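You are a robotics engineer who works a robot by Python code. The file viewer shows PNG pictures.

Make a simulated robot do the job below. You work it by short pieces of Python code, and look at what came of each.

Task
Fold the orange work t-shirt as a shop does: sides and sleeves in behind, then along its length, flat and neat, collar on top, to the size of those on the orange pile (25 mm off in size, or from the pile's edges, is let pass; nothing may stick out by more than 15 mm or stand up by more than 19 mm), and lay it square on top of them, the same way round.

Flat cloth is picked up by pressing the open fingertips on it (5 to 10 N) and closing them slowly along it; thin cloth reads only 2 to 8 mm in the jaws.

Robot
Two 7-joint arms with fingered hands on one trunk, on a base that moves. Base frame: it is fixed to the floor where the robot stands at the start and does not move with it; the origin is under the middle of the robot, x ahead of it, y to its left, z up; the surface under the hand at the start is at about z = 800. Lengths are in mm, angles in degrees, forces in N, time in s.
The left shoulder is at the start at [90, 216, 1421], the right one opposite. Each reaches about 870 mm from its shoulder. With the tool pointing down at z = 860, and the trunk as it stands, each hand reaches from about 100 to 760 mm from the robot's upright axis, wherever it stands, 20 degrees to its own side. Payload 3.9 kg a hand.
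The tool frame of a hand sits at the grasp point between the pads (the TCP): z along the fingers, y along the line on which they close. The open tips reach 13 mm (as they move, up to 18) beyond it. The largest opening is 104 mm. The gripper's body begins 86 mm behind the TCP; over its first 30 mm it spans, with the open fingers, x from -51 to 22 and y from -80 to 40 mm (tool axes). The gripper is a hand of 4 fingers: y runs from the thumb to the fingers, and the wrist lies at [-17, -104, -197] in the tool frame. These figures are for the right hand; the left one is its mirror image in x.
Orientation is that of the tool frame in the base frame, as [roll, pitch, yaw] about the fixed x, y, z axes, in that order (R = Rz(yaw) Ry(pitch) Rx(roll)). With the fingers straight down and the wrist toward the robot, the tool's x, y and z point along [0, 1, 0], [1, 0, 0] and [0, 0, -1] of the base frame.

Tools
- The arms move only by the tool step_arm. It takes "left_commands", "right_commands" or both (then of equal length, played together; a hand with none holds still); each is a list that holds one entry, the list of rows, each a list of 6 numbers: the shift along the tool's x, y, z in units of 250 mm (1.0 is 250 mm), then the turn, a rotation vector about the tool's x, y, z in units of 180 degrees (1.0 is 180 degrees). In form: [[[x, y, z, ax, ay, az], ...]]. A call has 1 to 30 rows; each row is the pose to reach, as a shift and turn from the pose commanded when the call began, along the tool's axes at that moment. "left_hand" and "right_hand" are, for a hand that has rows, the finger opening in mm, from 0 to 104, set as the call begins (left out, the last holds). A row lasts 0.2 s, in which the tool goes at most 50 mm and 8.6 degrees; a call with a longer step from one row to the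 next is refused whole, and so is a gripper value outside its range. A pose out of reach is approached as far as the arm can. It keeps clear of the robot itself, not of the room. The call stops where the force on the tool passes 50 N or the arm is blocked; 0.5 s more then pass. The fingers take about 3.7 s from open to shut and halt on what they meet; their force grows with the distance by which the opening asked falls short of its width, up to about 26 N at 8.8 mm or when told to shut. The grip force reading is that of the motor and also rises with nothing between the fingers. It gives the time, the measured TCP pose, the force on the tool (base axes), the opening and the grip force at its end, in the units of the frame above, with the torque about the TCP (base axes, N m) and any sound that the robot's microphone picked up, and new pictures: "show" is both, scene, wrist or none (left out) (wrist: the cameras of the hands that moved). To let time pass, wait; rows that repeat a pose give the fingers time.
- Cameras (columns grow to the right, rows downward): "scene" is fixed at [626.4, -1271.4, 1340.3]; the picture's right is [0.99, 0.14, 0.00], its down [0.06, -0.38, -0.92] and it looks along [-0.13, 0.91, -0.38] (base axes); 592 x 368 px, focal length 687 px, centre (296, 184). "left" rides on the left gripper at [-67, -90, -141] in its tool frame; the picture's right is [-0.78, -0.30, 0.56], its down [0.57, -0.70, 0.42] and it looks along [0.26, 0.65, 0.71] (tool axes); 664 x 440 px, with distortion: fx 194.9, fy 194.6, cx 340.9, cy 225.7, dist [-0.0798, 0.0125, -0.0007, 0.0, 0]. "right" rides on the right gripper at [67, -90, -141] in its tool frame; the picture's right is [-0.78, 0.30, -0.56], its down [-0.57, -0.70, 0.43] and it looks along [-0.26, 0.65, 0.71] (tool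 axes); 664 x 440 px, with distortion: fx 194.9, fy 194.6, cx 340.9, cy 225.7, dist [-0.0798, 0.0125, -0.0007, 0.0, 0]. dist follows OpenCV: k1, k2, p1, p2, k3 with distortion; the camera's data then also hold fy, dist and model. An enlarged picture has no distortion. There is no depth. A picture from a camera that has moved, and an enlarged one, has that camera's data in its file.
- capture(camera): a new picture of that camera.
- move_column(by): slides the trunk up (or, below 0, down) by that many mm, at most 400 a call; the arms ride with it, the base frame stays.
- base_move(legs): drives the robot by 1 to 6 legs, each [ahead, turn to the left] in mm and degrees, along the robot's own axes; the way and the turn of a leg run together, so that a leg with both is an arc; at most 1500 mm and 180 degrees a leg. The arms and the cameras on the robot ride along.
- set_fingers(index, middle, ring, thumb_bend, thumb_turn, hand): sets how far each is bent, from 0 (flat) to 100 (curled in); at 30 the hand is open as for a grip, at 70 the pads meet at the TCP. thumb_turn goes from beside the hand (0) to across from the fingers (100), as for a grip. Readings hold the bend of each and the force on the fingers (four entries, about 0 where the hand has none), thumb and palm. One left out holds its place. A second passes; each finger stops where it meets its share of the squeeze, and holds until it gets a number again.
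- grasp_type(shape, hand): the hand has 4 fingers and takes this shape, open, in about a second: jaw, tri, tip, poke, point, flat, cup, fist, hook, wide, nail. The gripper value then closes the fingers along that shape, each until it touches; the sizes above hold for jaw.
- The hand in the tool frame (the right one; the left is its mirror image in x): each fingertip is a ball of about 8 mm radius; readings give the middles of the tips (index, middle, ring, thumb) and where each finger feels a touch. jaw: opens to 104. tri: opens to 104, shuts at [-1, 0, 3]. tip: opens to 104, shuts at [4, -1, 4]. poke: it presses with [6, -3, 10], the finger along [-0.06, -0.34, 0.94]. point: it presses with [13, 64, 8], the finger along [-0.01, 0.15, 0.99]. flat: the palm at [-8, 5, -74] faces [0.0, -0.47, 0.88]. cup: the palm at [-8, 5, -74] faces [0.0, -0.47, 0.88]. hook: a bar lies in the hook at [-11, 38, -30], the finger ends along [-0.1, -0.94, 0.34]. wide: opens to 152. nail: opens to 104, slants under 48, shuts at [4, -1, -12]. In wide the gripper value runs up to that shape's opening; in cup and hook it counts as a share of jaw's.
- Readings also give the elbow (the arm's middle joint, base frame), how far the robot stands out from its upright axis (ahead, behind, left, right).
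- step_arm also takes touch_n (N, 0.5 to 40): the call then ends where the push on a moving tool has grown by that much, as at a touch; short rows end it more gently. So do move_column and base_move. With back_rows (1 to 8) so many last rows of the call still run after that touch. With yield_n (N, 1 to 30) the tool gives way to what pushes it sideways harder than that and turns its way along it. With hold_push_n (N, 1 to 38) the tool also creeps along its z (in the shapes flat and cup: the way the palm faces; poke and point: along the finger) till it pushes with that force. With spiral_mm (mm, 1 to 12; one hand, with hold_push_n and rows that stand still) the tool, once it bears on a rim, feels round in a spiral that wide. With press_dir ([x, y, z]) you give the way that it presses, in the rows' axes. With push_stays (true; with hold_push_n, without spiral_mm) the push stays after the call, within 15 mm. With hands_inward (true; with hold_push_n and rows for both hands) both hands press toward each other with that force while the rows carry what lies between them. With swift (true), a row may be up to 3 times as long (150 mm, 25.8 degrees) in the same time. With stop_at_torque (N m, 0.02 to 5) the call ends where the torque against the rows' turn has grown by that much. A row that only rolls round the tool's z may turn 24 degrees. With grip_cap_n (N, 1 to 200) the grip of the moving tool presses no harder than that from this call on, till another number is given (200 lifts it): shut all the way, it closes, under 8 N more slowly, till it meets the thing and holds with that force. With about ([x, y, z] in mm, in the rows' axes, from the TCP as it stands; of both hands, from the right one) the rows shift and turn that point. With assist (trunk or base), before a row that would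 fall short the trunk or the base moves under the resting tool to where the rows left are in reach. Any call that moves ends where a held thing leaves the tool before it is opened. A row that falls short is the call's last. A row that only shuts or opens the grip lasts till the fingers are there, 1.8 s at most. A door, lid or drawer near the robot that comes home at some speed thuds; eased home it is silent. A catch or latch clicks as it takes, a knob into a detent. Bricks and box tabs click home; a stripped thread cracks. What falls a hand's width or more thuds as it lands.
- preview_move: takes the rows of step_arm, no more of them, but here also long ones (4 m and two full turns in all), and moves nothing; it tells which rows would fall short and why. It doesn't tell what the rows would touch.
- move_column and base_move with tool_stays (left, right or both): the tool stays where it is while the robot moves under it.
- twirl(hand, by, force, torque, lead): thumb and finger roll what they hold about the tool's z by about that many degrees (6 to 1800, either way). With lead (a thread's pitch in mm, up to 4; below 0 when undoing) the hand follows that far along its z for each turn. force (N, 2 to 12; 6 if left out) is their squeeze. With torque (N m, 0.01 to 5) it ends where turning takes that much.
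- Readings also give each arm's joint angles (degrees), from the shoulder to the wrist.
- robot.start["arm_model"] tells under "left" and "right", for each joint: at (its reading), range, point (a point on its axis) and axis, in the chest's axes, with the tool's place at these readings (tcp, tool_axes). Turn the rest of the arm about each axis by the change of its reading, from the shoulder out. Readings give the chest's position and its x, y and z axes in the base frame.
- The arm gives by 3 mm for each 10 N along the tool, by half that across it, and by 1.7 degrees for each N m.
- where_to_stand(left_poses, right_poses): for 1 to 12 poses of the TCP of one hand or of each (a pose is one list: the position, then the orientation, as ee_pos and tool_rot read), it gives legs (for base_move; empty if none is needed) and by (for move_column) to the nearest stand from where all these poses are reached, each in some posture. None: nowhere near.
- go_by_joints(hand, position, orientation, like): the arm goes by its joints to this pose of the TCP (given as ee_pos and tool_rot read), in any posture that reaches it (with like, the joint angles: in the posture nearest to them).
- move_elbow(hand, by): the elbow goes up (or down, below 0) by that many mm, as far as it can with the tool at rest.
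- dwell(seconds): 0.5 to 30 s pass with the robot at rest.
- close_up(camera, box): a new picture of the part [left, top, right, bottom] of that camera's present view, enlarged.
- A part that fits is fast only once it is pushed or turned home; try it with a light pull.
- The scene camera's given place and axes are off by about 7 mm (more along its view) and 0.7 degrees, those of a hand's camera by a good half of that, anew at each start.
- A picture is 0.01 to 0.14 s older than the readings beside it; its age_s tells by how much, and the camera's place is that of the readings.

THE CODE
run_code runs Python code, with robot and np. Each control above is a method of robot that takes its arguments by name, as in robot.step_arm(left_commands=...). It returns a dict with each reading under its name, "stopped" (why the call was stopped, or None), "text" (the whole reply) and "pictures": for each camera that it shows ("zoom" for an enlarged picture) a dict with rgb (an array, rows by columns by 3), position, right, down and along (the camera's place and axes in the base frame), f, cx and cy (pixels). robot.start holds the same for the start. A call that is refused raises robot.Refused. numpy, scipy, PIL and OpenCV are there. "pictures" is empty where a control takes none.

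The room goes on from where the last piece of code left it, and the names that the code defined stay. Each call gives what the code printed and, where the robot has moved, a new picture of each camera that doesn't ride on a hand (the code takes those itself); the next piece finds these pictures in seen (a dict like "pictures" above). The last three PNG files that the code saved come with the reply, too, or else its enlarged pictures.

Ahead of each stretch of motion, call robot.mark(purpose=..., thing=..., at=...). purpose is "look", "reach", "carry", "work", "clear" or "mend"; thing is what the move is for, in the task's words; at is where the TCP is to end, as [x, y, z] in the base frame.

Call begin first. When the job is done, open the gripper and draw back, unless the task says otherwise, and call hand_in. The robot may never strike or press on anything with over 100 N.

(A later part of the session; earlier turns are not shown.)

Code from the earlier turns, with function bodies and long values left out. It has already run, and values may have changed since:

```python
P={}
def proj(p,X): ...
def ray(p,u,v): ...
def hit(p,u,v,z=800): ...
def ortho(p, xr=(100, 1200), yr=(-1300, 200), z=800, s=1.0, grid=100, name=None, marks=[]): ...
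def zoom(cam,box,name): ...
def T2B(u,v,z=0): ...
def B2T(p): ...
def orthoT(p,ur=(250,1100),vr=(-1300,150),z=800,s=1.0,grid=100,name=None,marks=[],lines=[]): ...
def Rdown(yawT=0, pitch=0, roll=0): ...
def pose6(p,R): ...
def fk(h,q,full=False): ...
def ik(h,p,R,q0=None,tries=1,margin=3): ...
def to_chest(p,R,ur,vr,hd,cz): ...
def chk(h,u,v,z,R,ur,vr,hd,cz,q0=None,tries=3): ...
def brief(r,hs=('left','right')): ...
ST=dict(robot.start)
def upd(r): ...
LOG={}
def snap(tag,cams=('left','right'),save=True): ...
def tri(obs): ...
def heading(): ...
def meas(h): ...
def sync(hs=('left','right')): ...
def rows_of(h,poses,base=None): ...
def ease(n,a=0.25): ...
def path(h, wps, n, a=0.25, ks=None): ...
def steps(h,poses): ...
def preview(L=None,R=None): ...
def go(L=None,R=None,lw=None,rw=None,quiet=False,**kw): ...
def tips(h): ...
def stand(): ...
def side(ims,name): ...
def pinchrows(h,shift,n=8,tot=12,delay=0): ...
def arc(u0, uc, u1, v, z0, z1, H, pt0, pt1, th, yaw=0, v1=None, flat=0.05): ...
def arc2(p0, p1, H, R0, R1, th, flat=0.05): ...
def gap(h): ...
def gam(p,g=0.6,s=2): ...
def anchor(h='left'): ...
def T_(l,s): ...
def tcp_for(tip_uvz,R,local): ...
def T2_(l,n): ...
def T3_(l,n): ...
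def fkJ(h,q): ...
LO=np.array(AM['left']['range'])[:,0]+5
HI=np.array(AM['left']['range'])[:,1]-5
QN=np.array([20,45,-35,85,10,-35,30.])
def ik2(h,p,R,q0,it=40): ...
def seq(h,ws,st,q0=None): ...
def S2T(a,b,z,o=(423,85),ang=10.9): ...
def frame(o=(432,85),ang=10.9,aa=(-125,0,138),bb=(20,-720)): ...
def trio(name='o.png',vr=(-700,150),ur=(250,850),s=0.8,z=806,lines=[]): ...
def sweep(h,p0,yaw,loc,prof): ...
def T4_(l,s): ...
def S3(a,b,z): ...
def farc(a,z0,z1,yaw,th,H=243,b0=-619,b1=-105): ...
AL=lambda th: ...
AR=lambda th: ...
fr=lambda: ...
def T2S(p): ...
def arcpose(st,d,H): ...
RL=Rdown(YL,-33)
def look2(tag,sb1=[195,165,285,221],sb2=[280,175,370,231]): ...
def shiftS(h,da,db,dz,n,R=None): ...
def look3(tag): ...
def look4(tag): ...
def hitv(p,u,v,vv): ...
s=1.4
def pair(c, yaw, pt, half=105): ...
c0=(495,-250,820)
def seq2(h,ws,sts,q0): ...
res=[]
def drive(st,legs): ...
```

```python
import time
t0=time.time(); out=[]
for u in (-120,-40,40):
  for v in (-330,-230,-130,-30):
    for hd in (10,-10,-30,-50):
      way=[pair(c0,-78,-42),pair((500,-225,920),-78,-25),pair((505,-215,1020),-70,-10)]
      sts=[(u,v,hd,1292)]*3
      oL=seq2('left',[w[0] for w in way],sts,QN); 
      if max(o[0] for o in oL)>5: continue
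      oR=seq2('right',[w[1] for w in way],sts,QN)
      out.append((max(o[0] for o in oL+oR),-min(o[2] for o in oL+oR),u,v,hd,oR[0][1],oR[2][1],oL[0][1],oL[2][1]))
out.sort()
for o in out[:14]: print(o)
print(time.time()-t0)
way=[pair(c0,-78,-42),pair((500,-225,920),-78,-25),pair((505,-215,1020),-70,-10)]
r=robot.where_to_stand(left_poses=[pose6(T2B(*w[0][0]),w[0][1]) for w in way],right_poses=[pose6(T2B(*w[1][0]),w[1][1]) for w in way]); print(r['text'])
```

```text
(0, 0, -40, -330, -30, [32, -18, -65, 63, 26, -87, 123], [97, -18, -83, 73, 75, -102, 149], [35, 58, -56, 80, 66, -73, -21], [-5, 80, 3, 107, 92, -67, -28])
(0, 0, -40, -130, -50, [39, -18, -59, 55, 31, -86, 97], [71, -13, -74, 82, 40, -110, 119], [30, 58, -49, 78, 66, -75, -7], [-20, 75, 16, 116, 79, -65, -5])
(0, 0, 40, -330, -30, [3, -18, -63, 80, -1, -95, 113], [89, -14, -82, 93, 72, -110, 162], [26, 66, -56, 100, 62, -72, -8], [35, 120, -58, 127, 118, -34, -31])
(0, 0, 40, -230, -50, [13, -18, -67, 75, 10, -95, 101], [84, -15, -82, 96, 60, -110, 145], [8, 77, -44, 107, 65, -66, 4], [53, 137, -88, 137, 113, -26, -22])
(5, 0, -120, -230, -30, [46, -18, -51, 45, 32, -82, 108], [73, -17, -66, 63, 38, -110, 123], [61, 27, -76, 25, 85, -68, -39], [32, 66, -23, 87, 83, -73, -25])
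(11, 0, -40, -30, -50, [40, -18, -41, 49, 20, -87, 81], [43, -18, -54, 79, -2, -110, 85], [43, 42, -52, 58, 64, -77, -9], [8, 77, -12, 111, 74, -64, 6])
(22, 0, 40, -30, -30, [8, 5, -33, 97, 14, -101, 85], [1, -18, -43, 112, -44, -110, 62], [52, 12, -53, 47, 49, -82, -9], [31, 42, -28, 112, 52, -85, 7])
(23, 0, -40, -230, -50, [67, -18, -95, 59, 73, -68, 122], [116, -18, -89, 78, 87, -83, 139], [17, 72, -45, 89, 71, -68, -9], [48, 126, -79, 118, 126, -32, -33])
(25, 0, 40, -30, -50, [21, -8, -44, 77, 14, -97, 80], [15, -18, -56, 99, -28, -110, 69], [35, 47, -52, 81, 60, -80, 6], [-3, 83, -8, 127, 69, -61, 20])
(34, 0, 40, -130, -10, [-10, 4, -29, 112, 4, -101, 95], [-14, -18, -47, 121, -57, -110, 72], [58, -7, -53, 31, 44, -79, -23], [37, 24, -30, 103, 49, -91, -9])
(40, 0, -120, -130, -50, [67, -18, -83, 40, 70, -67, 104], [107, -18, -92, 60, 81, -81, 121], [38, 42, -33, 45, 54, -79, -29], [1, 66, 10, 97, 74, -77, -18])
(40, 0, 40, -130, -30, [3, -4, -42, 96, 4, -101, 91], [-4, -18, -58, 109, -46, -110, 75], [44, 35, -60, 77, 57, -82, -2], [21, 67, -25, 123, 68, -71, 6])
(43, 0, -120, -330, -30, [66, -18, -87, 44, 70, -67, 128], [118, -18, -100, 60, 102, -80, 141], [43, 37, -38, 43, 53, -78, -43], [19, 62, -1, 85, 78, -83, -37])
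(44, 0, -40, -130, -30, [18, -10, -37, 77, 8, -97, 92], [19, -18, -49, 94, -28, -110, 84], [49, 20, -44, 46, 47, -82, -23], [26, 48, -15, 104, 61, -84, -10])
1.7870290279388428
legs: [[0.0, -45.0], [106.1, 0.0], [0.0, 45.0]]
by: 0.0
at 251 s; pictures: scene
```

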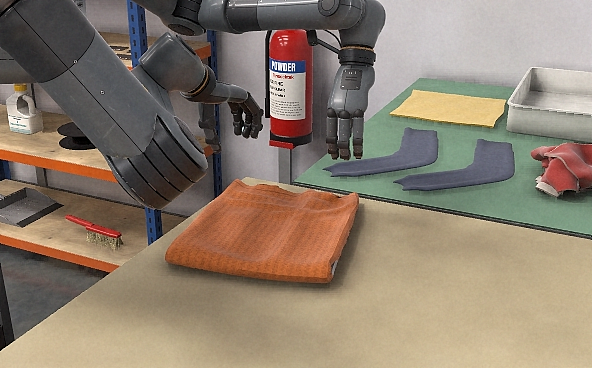

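```python
pT=T2B(546.8,-2.9,841.2)
for nm,(x,y) in {'DIP':(592,549),'PIP':(815,622),'tip':(478,447)}.items():
    p=LOG['60_r']; d=RL.T@ray(p,x/2,y/2); o=RL.T@(p['position']-pT); print(nm,(o+d*(-20-o[0])/d[0]).round())
legs=[(0,-34),(-150,-26)]
print(drive(stand(),legs))
robot.mark(purpose='reach',thing='fold edge of the folded orange t-shirt',at=[float(x) for x in T2B(392,-275,825)])
r=upd(robot.base_move(legs=[[0,-33.5],[-150,-25.7]])); brief(r); sync(); print(stand())
snap('77',save=False)
side([gam(P['left'],0.8,1.5),gam(P['right'],0.8,1.5)],'a.png')
```

```text
DIP [-20.  34. -21.]
PIP [-20.  38. -45.]
tip [-20.  24.  -8.]
(np.float64(13.005135809261159), np.float64(-327.8038405859049), np.float64(-29.23935507265861), np.float64(1292.6))
t 255.3 stopped None robot [-75.6, -322.1, -42.8] chest z 1292.5
  left uvz [ 566.7 -442.7  930.2] rot [-165.0, 0.0, -63.3] F [0.1, -0.7, 0.3] w 47.9 g 0.0 q [39.7, 42.0, -40.9, 94.2, 77.3, -87.9, -65.4]
  right uvz [ 411.5 -298.3  935.1] rot [167.9, -0.1, 92.0] F [-0.2, 0.1, -0.3] w 49.8 g 0.1 q [36.4, 13.4, -86.4, 110.1, -6.9, -68.3, 63.2]
(np.float64(11.29334951786858), np.float64(-331.71092875675237), np.float64(-27.444114913549782), np.float64(1292.5))
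at 255 s; pictures: scene, a.png
```

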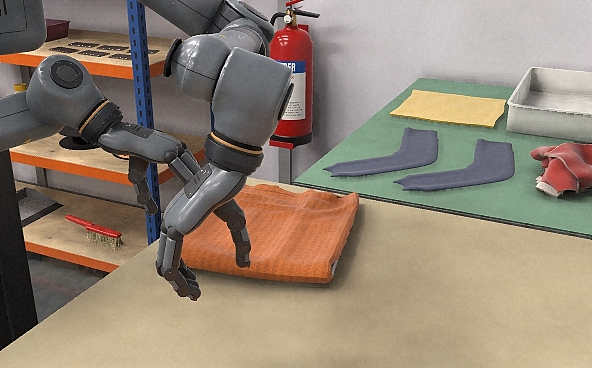

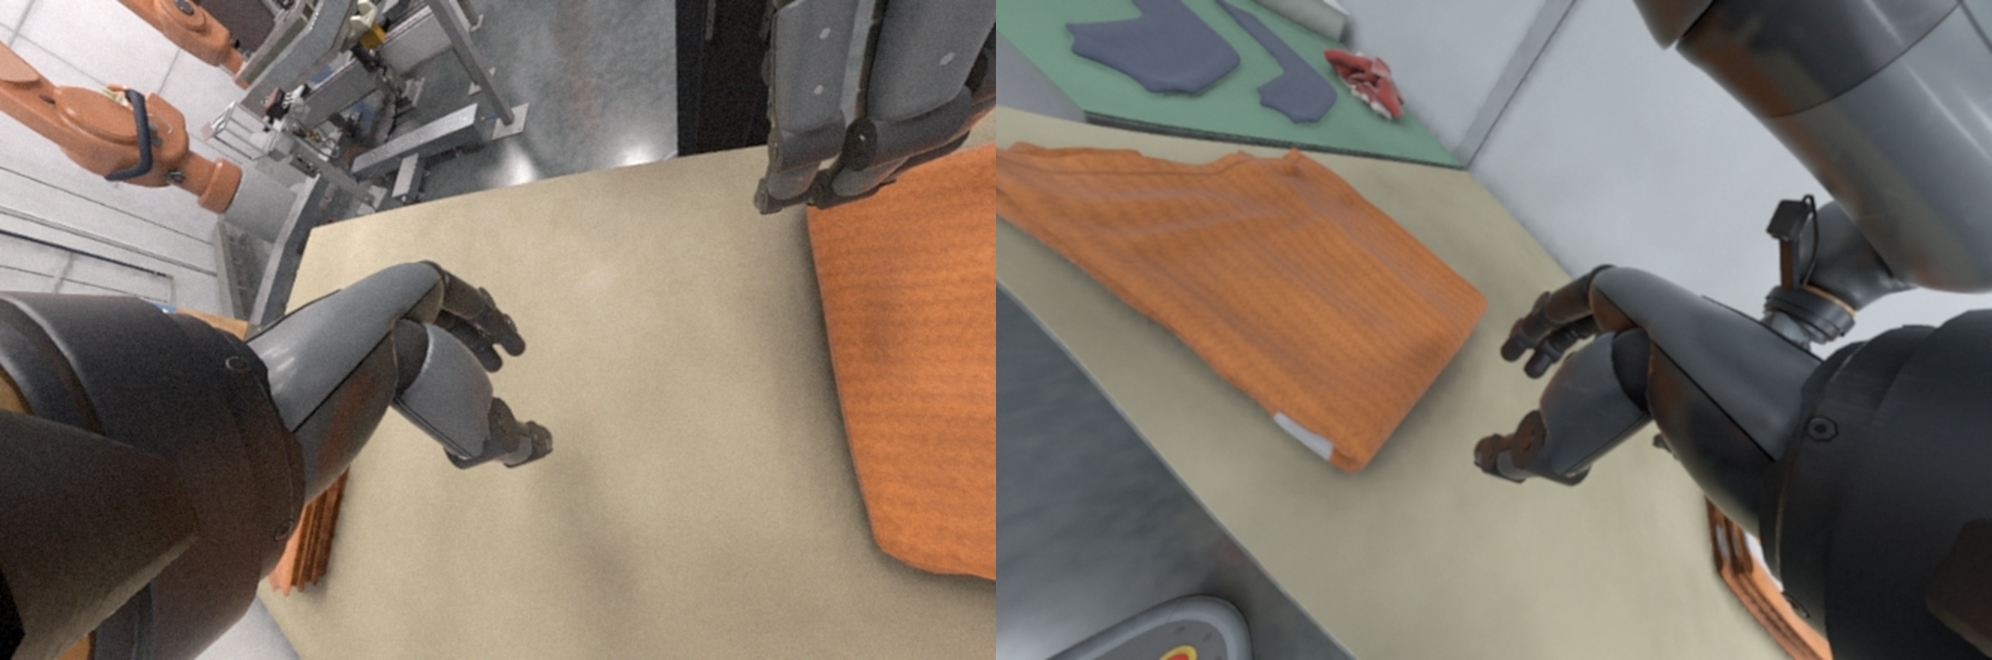

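```python
p1=zoom('right',[150,170,350,330],'z1.png'); LOG['78_zr']=p1; gam(p1,0.7,2).save('z1.png')
ims=[orthoT(P['left'],vr=(-400,-100),ur=(300,700),z=812,s=2,grid=25),orthoT(P['right'],vr=(-400,-100),ur=(300,700),z=817,s=2,grid=25)]
side(ims,'o.png')
st=stand(); qR=np.array(ST['right_joint angles']); qL=np.array(ST['left_joint angles'])
for pt in (-45,-55,-65):
    way=[pair((505,-310,870),-78,pt),pair((495,-245,830),-78,pt),pair((500,-225,920),-78,-30),pair((505,-215,1020),-68,-8)]
    print(pt); print(seq2('left',[w[0] for w in way],[st]*4,qL)); print(seq2('right',[w[1] for w in way],[st]*4,qR))
    preview(L=[(T2B(*w[0][0]),w[0][1]) for w in way],R=[(T2B(*w[1][0]),w[1][1]) for w in way])
```

```text
-45
[(0, [33, 48, -46, 88, 55, -91, -14], 19), (0, [25, 53, -44, 90, 54, -84, -18], 26), (0, [14, 68, -26, 108, 69, -79, -21], 31), (0, [-15, 75, 12, 118, 87, -67, -22], 21)]
[(0, [10, -15, -51, 89, 7, -104, 108], 3), (0, [10, -18, -59, 78, 7, -95, 115], 0), (0, [38, -16, -73, 85, 27, -110, 141], 0), (0, [89, -13, -82, 88, 70, -110, 157], 0)]
L steps [170.8  66.4]
R steps [100.8 107.5]
right hand would fall short: row 4 (row 4: the arm would meet the robot's body; short by 8.0 mm and 2.0 degrees; no clear posture reaches the last pose from here; it does with the tool turned by [15.0, 2.0, 0.0] degrees about the base axes; with assist the robot looks for a place from which the rows are in reach)
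left fingertips at the last pose, as now bent (base frame): [[527.0, -361.0, 1012.0], [548.0, -360.0, 1011.0], [569.0, -358.0, 1015.0], [530.0, -296.0, 1022.0]]
right fingertips at the last pose, as now bent (base frame): [[339.0, -385.0, 1012.0], [318.0, -387.0, 1012.0], [297.0, -390.0, 1016.0], [321.0, -320.0, 1022.0]]
-55
[(0, [39, 42, -51, 80, 54, -98, -13], 12), (0, [30, 48, -49, 83, 51, -92, -16], 18), (0, [13, 67, -25, 108, 68, -80, -21], 30), (0, [-14, 74, 12, 118, 86, -68, -22], 21)]
[(0, [11, -12, -47, 90, 17, -101, 106], 6), (0, [8, -17, -53, 79, 13, -92, 109], 1), (0, [38, -16, -73, 85, 27, -110, 141], 0), (0, [89, -13, -82, 88, 70, -110, 157], 0)]
L steps [170.8  71. ]
R steps [100.8 111.7]
right hand would fall short: row 4 (row 4: the arm would meet the robot's body; short by 4.0 mm and 1.0 degrees; no clear posture reaches the last pose from here; it does with the tool turned by [15.0, 2.0, 0.0] degrees about the base axes; with assist the robot looks for a place from which the rows are in reach)
left fingertips at the last pose, as now bent (base frame): [[527.0, -361.0, 1012.0], [548.0, -360.0, 1011.0], [569.0, -358.0, 1015.0], [530.0, -296.0, 1022.0]]
right fingertips at the last pose, as now bent (base frame): [[339.0, -385.0, 1012.0], [318.0, -387.0, 1012.0], [297.0, -390.0, 1016.0], [321.0, -320.0, 1022.0]]
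-65
[(0, [44, 36, -56, 70, 52, -103, -14], 7), (0, [35, 42, -54, 74, 49, -99, -16], 11), (0, [13, 67, -24, 107, 68, -80, -22], 30), (0, [-14, 73, 12, 118, 85, -69, -23], 21)]
[(0, [12, -10, -43, 90, 29, -99, 104], 8), (0, [9, -15, -49, 80, 25, -90, 105], 3), (0, [38, -16, -73, 85, 27, -110, 141], 0), (0, [89, -13, -82, 88, 70, -110, 157], 0)]
L steps [170.8  76.5]
R steps [100.8 116.4]
right hand would fall short: row 4 (row 4: the arm would meet the robot's body; short by 4.0 mm and 1.0 degrees; no clear posture reaches the last pose from here; it does with the tool turned by [15.0, 2.0, 0.0] degrees about the base axes; with assist the robot looks for a place from which the rows are in reach)
left fingertips at the last pose, as now bent (base frame): [[527.0, -361.0, 1012.0], [548.0, -360.0, 1011.0], [569.0, -358.0, 1015.0], [530.0, -296.0, 1022.0]]
right fingertips at the last pose, as now bent (base frame): [[339.0, -385.0, 1012.0], [318.0, -387.0, 1012.0], [297.0, -390.0, 1016.0], [321.0, -320.0, 1022.0]]
at 255 s; pictures: scene, z1.png, o.png
```

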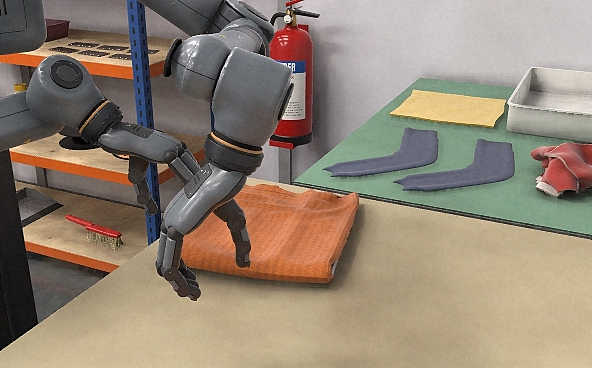

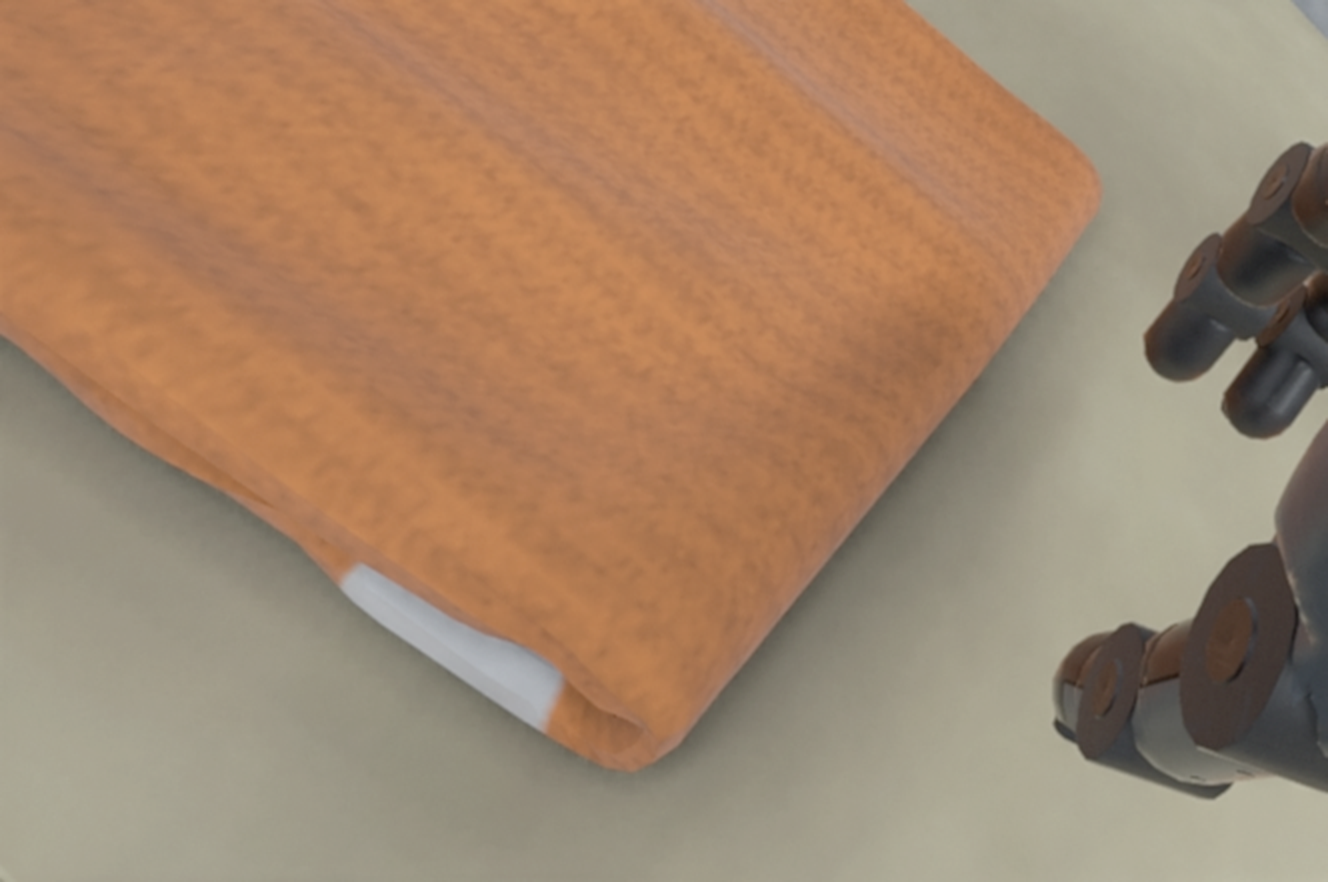

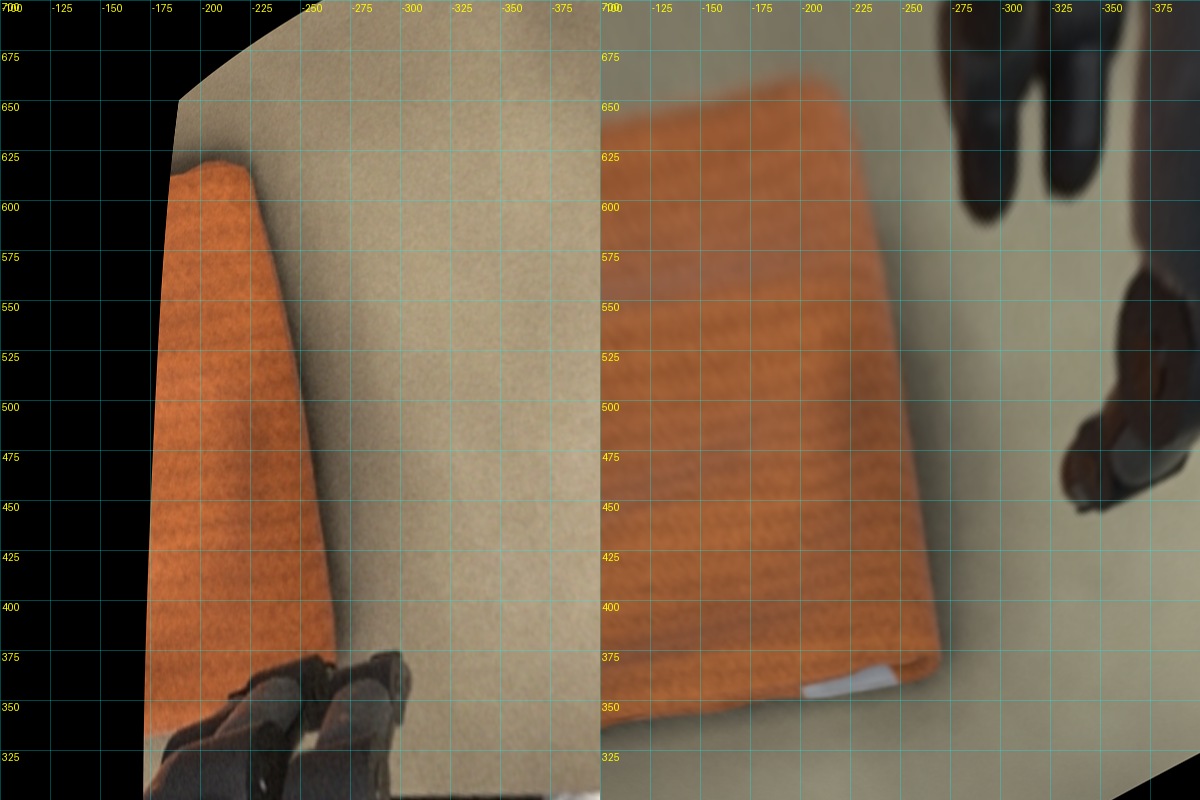

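```python
YF=-79.5; PF=-62; RF=Rdown(YF,PF); nF=np.array([np.cos(np.radians(YF)),np.sin(np.radians(YF)),0])  # outward from the fold
AL=np.array([596,-230,0.]); AR=np.array([390,-268,0.])
FT=(0,33,4)
def ft(A,dn,z,R=RF,loc=FT): return tcp_for(A+nF*dn+[0,0,z],R,loc)
L=path('left',[((600,-330,905),Rdown(-100,-42)),(ft(AL,40,832),RF),(ft(AL,24,812),RF)],24,a=0.2)
R=path('right',[((398,-312,925),Rdown(-40,-28)),(ft(AR,40,840),RF),(ft(AR,24,817),RF)],24,a=0.2)
preview(L,R)
```

```text
L steps [13.5  4.1]
R steps [14.   6.5]
every row is in reach
left fingertips at the last pose, as now bent (base frame): [[501.0, -402.0, 813.0], [522.0, -405.0, 812.0], [543.0, -410.0, 814.0], [514.0, -374.0, 871.0]]
right fingertips at the last pose, as now bent (base frame): [[313.0, -388.0, 817.0], [292.0, -386.0, 817.0], [270.0, -387.0, 819.0], [304.0, -356.0, 877.0]]
at 255 s; pictures: scene
```

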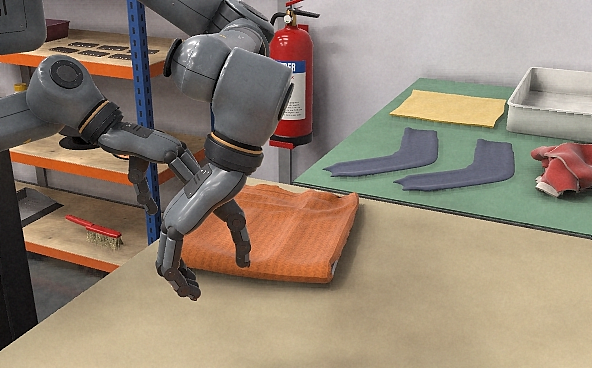

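```python
robot.mark(purpose='reach',thing='fold edge of the folded orange t-shirt',at=[float(x) for x in R[-1][0]])
r=go(L+[L[-1]],R+[R[-1]],lw=50,rw=50)
print(tips('left'),tips('right'),anchor('left'),anchor('right'))
snap('80',save=False)
side([gam(P['left'],0.8,1.5),gam(P['right'],0.8,1.5)],'a.png')
p5=zoom('right',[270,190,420,330],'z2.png'); p6=zoom('left',[260,170,410,320],'z2.png')
side([gam(p6,0.7,1.4),gam(p5,0.7,1.4)],'z2.png')
p=zoom('scene',[140,190,360,327],'z.png'); gam(p,0.7,2.5).save('z.png')
```

```text
t 260.3 stopped None robot [-75.5, -322.1, -42.9] chest z 1292.0
  left uvz [ 598.8 -242.4  843.2] rot [-118.0, 0.0, -5.1] F [-0.2, -0.7, 0.2] w 47.9 g 0.2 q [36.3, 43.6, -54.5, 78.4, 50.9, -98.2, -15.5]
  right uvz [ 392.6 -280.5  848.6] rot [-117.9, 0.1, -4.7] F [1.9, -0.9, 2.5] w 49.8 g 0.2 q [31.1, 5.0, -67.8, 90.8, 49.7, -79.4, 128.4]
  >> ["left joints allow a turn about the tool's z of: [40.0, -20.0]", "right joints allow a turn about the tool's z of: [50.0, -170.0]"]
[[ 590.3 -255.   813. ]
 [ 611.1 -252.   812. ]
 [ 632.7 -251.7  814.7]
 [ 595.7 -224.1  870.6]] [[ 404.9 -291.1  817.7]
 [ 383.7 -293.5  817.7]
 [ 364.2 -301.3  820.5]
 [ 388.1 -262.7  877.9]] [-0.  -0.7  0.2] [ 2.1 -0.4  2.5]
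at 260 s; pictures: scene, a.png, z2.png, z.png
```

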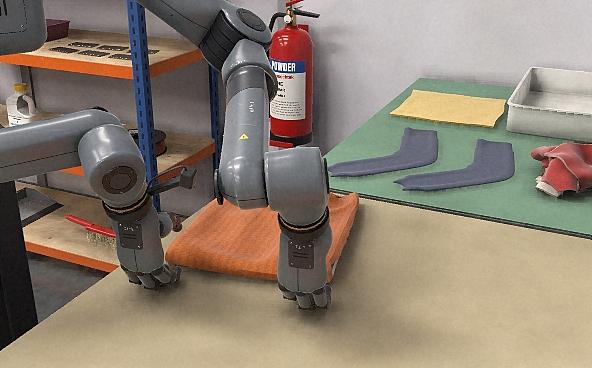

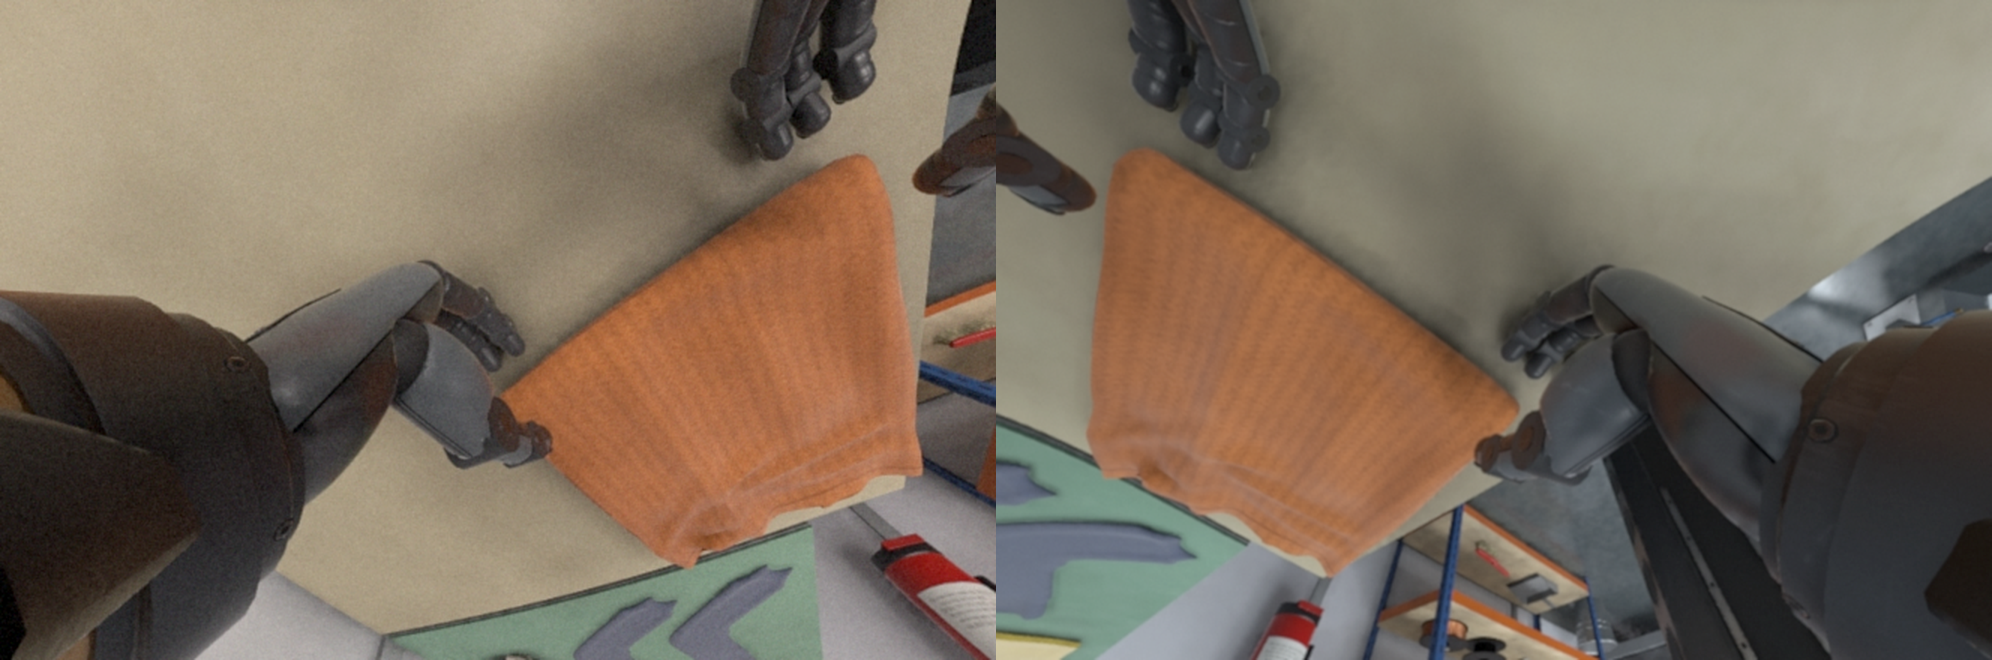

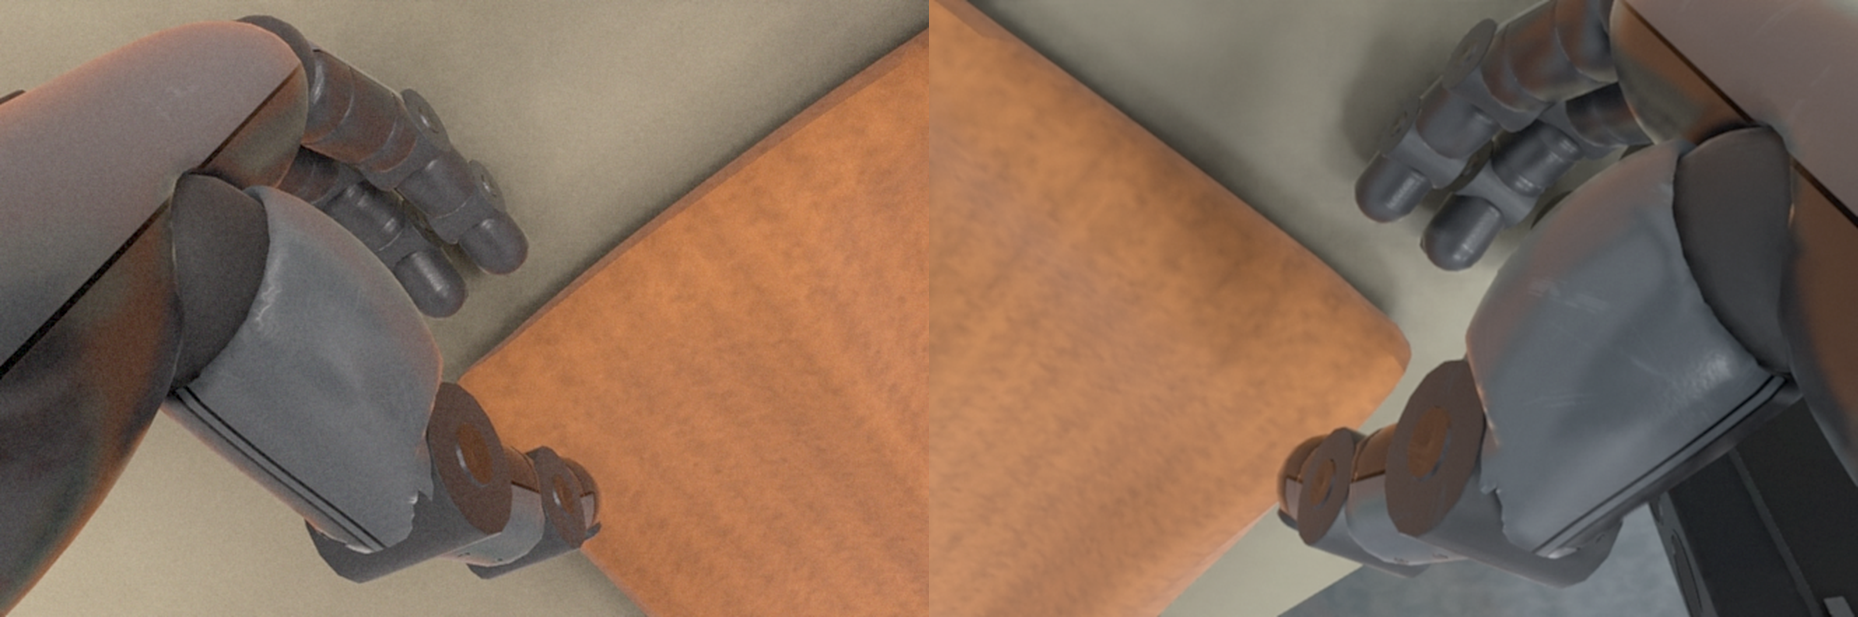

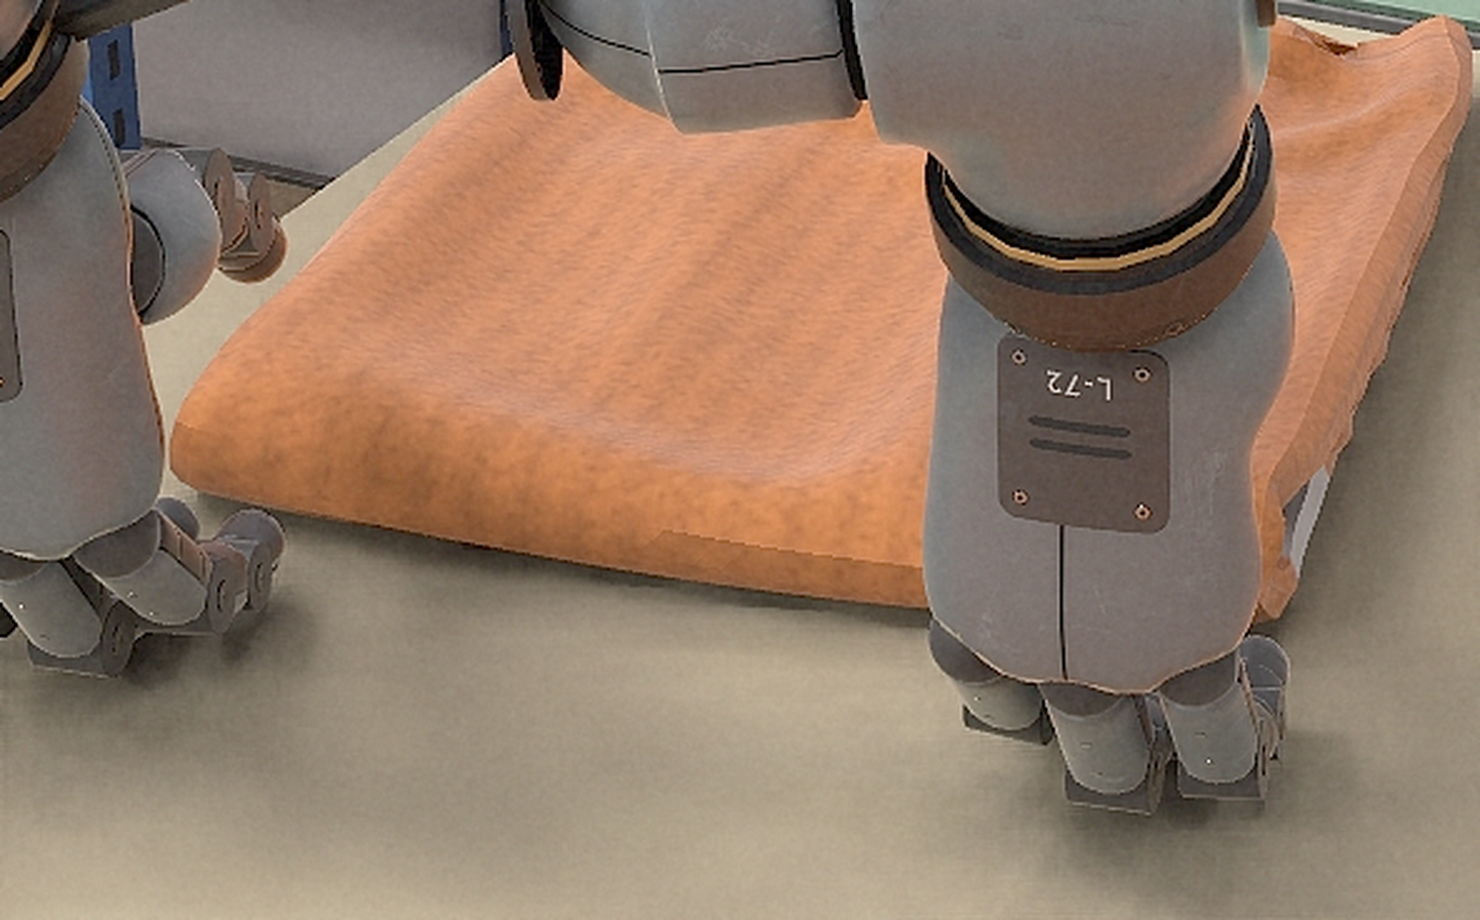

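```python
print(ST['left_finger forces'],ST['right_finger forces'])
L=path('left',[(ft(AL,18,803),RF)],6,a=0.05); R=path('right',[(ft(AR,18,809),RF)],6,a=0.05)
r=go(L,R,touch_n=2.0)
print(tips('left'),tips('right'),anchor('left'),anchor('right')); print(ST['left_finger forces'],ST['right_finger forces'])
```

```text
[0.1, 0.0, 0.0, 0.0, 0.0, 0.0] [0.0, 0.4, 0.0, 0.1, 0.0, 0.1]
t 261.4 stopped stopped in row 3 (right hand): the force on the tool changed by as much as was asked; the commanded pose now lies on the row's line, as far along as the tool got robot [-75.5, -322.1, -42.9] chest z 1292.0
  left uvz [ 598.2 -241.5  842.5] rot [-118.0, -0.1, -5.2] F [-0.3, -0.4, 0.4] w 49.1 g 0.1 q [36.2, 43.7, -54.4, 78.5, 50.9, -98.1, -15.6]
  right uvz [ 391.9 -279.7  848.2] rot [-118.0, 0.1, -4.7] F [1.9, -0.3, 2.9] w 49.8 g 0.1 q [31.0, 4.9, -67.9, 90.7, 49.5, -79.4, 128.5]
  >> ["left joints allow a turn about the tool's z of: [40.0, -20.0]", "right joints allow a turn about the tool's z of: [40.0, -160.0]", "stopped in row 3 (right hand): the force on the tool changed by as much as was asked; the commanded pose now lies on the row's line, as far along as the tool got"]
[[ 589.8 -254.1  812.2]
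 [ 610.6 -251.1  811.3]
 [ 632.2 -250.9  814.1]
 [ 594.4 -223.4  872.1]] [[ 404.3 -290.3  817.4]
 [ 383.  -293.5  818.5]
 [ 363.6 -300.5  820.1]
 [ 387.4 -261.8  877.5]] [-0.2 -0.5  0.4] [1.9 0.2 2.9]
[0.0, 0.4, 0.0, 0.1, 0.0, 0.1] [0.1, 1.1, 0.0, 0.0, 0.0, 0.0]
at 261 s; pictures: scene
```

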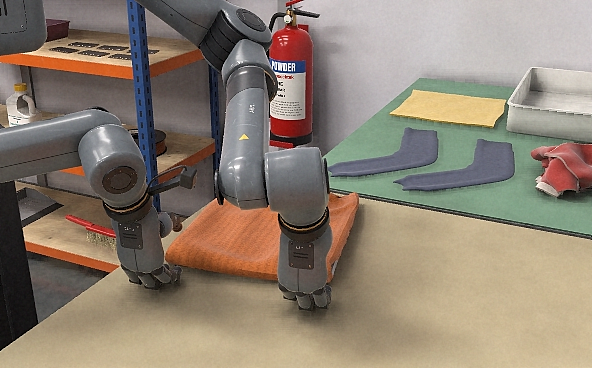

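```python
PF=-52; RF=Rdown(YF,PF)
L=path('left',[(ft(AL,14,806.5,RF),RF),(ft(AL,-6,806,RF),RF)],10,a=0.15); R=path('right',[(ft(AR,14,812.5,RF),RF),(ft(AR,-6,812,RF),RF)],10,a=0.15)
r=go(L+[L[-1]],R+[R[-1]])
print(tips('left'),tips('right'),anchor('left'),anchor('right')); print(ST['left_finger forces'],ST['right_finger forces'])
def look5(tag,box=[140,190,360,327]):
    snap(tag,save=False)
    side([gam(P['left'],0.8,1.5),gam(P['right'],0.8,1.5)],'a.png')
    p5=zoom('right',[270,190,420,330],'z2.png'); p6=zoom('left',[260,170,410,320],'z2.png')
    side([gam(p6,0.7,1.4),gam(p5,0.7,1.4)],'z2.png')
    p=zoom('scene',box,'z.png'); gam(p,0.7,2.5).save('z.png'); LOG[tag+'_s']=p
look5('82')
```

```text
t 263.8 stopped None robot [-75.5, -322.1, -42.9] chest z 1292.1
  left uvz [ 591.2 -209.7  836.3] rot [-128.6, 0.0, -4.7] F [-0.5, -2.7, 5.2] w 49.6 g 0.2 q [26.5, 53.1, -47.1, 90.0, 53.3, -89.2, -17.1]
  right uvz [ 386.3 -247.5  842.4] rot [-128.6, 0.0, -4.9] F [1.9, -2.6, 9.2] w 50.4 g 0.1 q [34.0, -2.3, -74.6, 86.7, 41.0, -83.9, 137.8]
  >> ["left joints allow a turn about the tool's z of: [70.0, -20.0]", "right joints allow a turn about the tool's z of: [20.0, -180.0]"]
[[ 583.8 -227.7  808.6]
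 [ 604.6 -224.6  807.8]
 [ 626.1 -223.7  811.1]
 [ 586.4 -186.6  862. ]] [[ 399.6 -263.6  814.5]
 [ 378.1 -266.4  814.4]
 [ 358.8 -273.1  817.5]
 [ 380.8 -224.6  867.8]] [ 0.2 -2.7  5.2] [ 2.5 -2.   9.2]
[0.1, 5.1, 0.0, 0.1, 0.0, 0.0] [0.0, 7.6, 0.0, 0.0, 0.0, 0.0]
at 264 s; pictures: scene, a.png, z2.png, z.png
```

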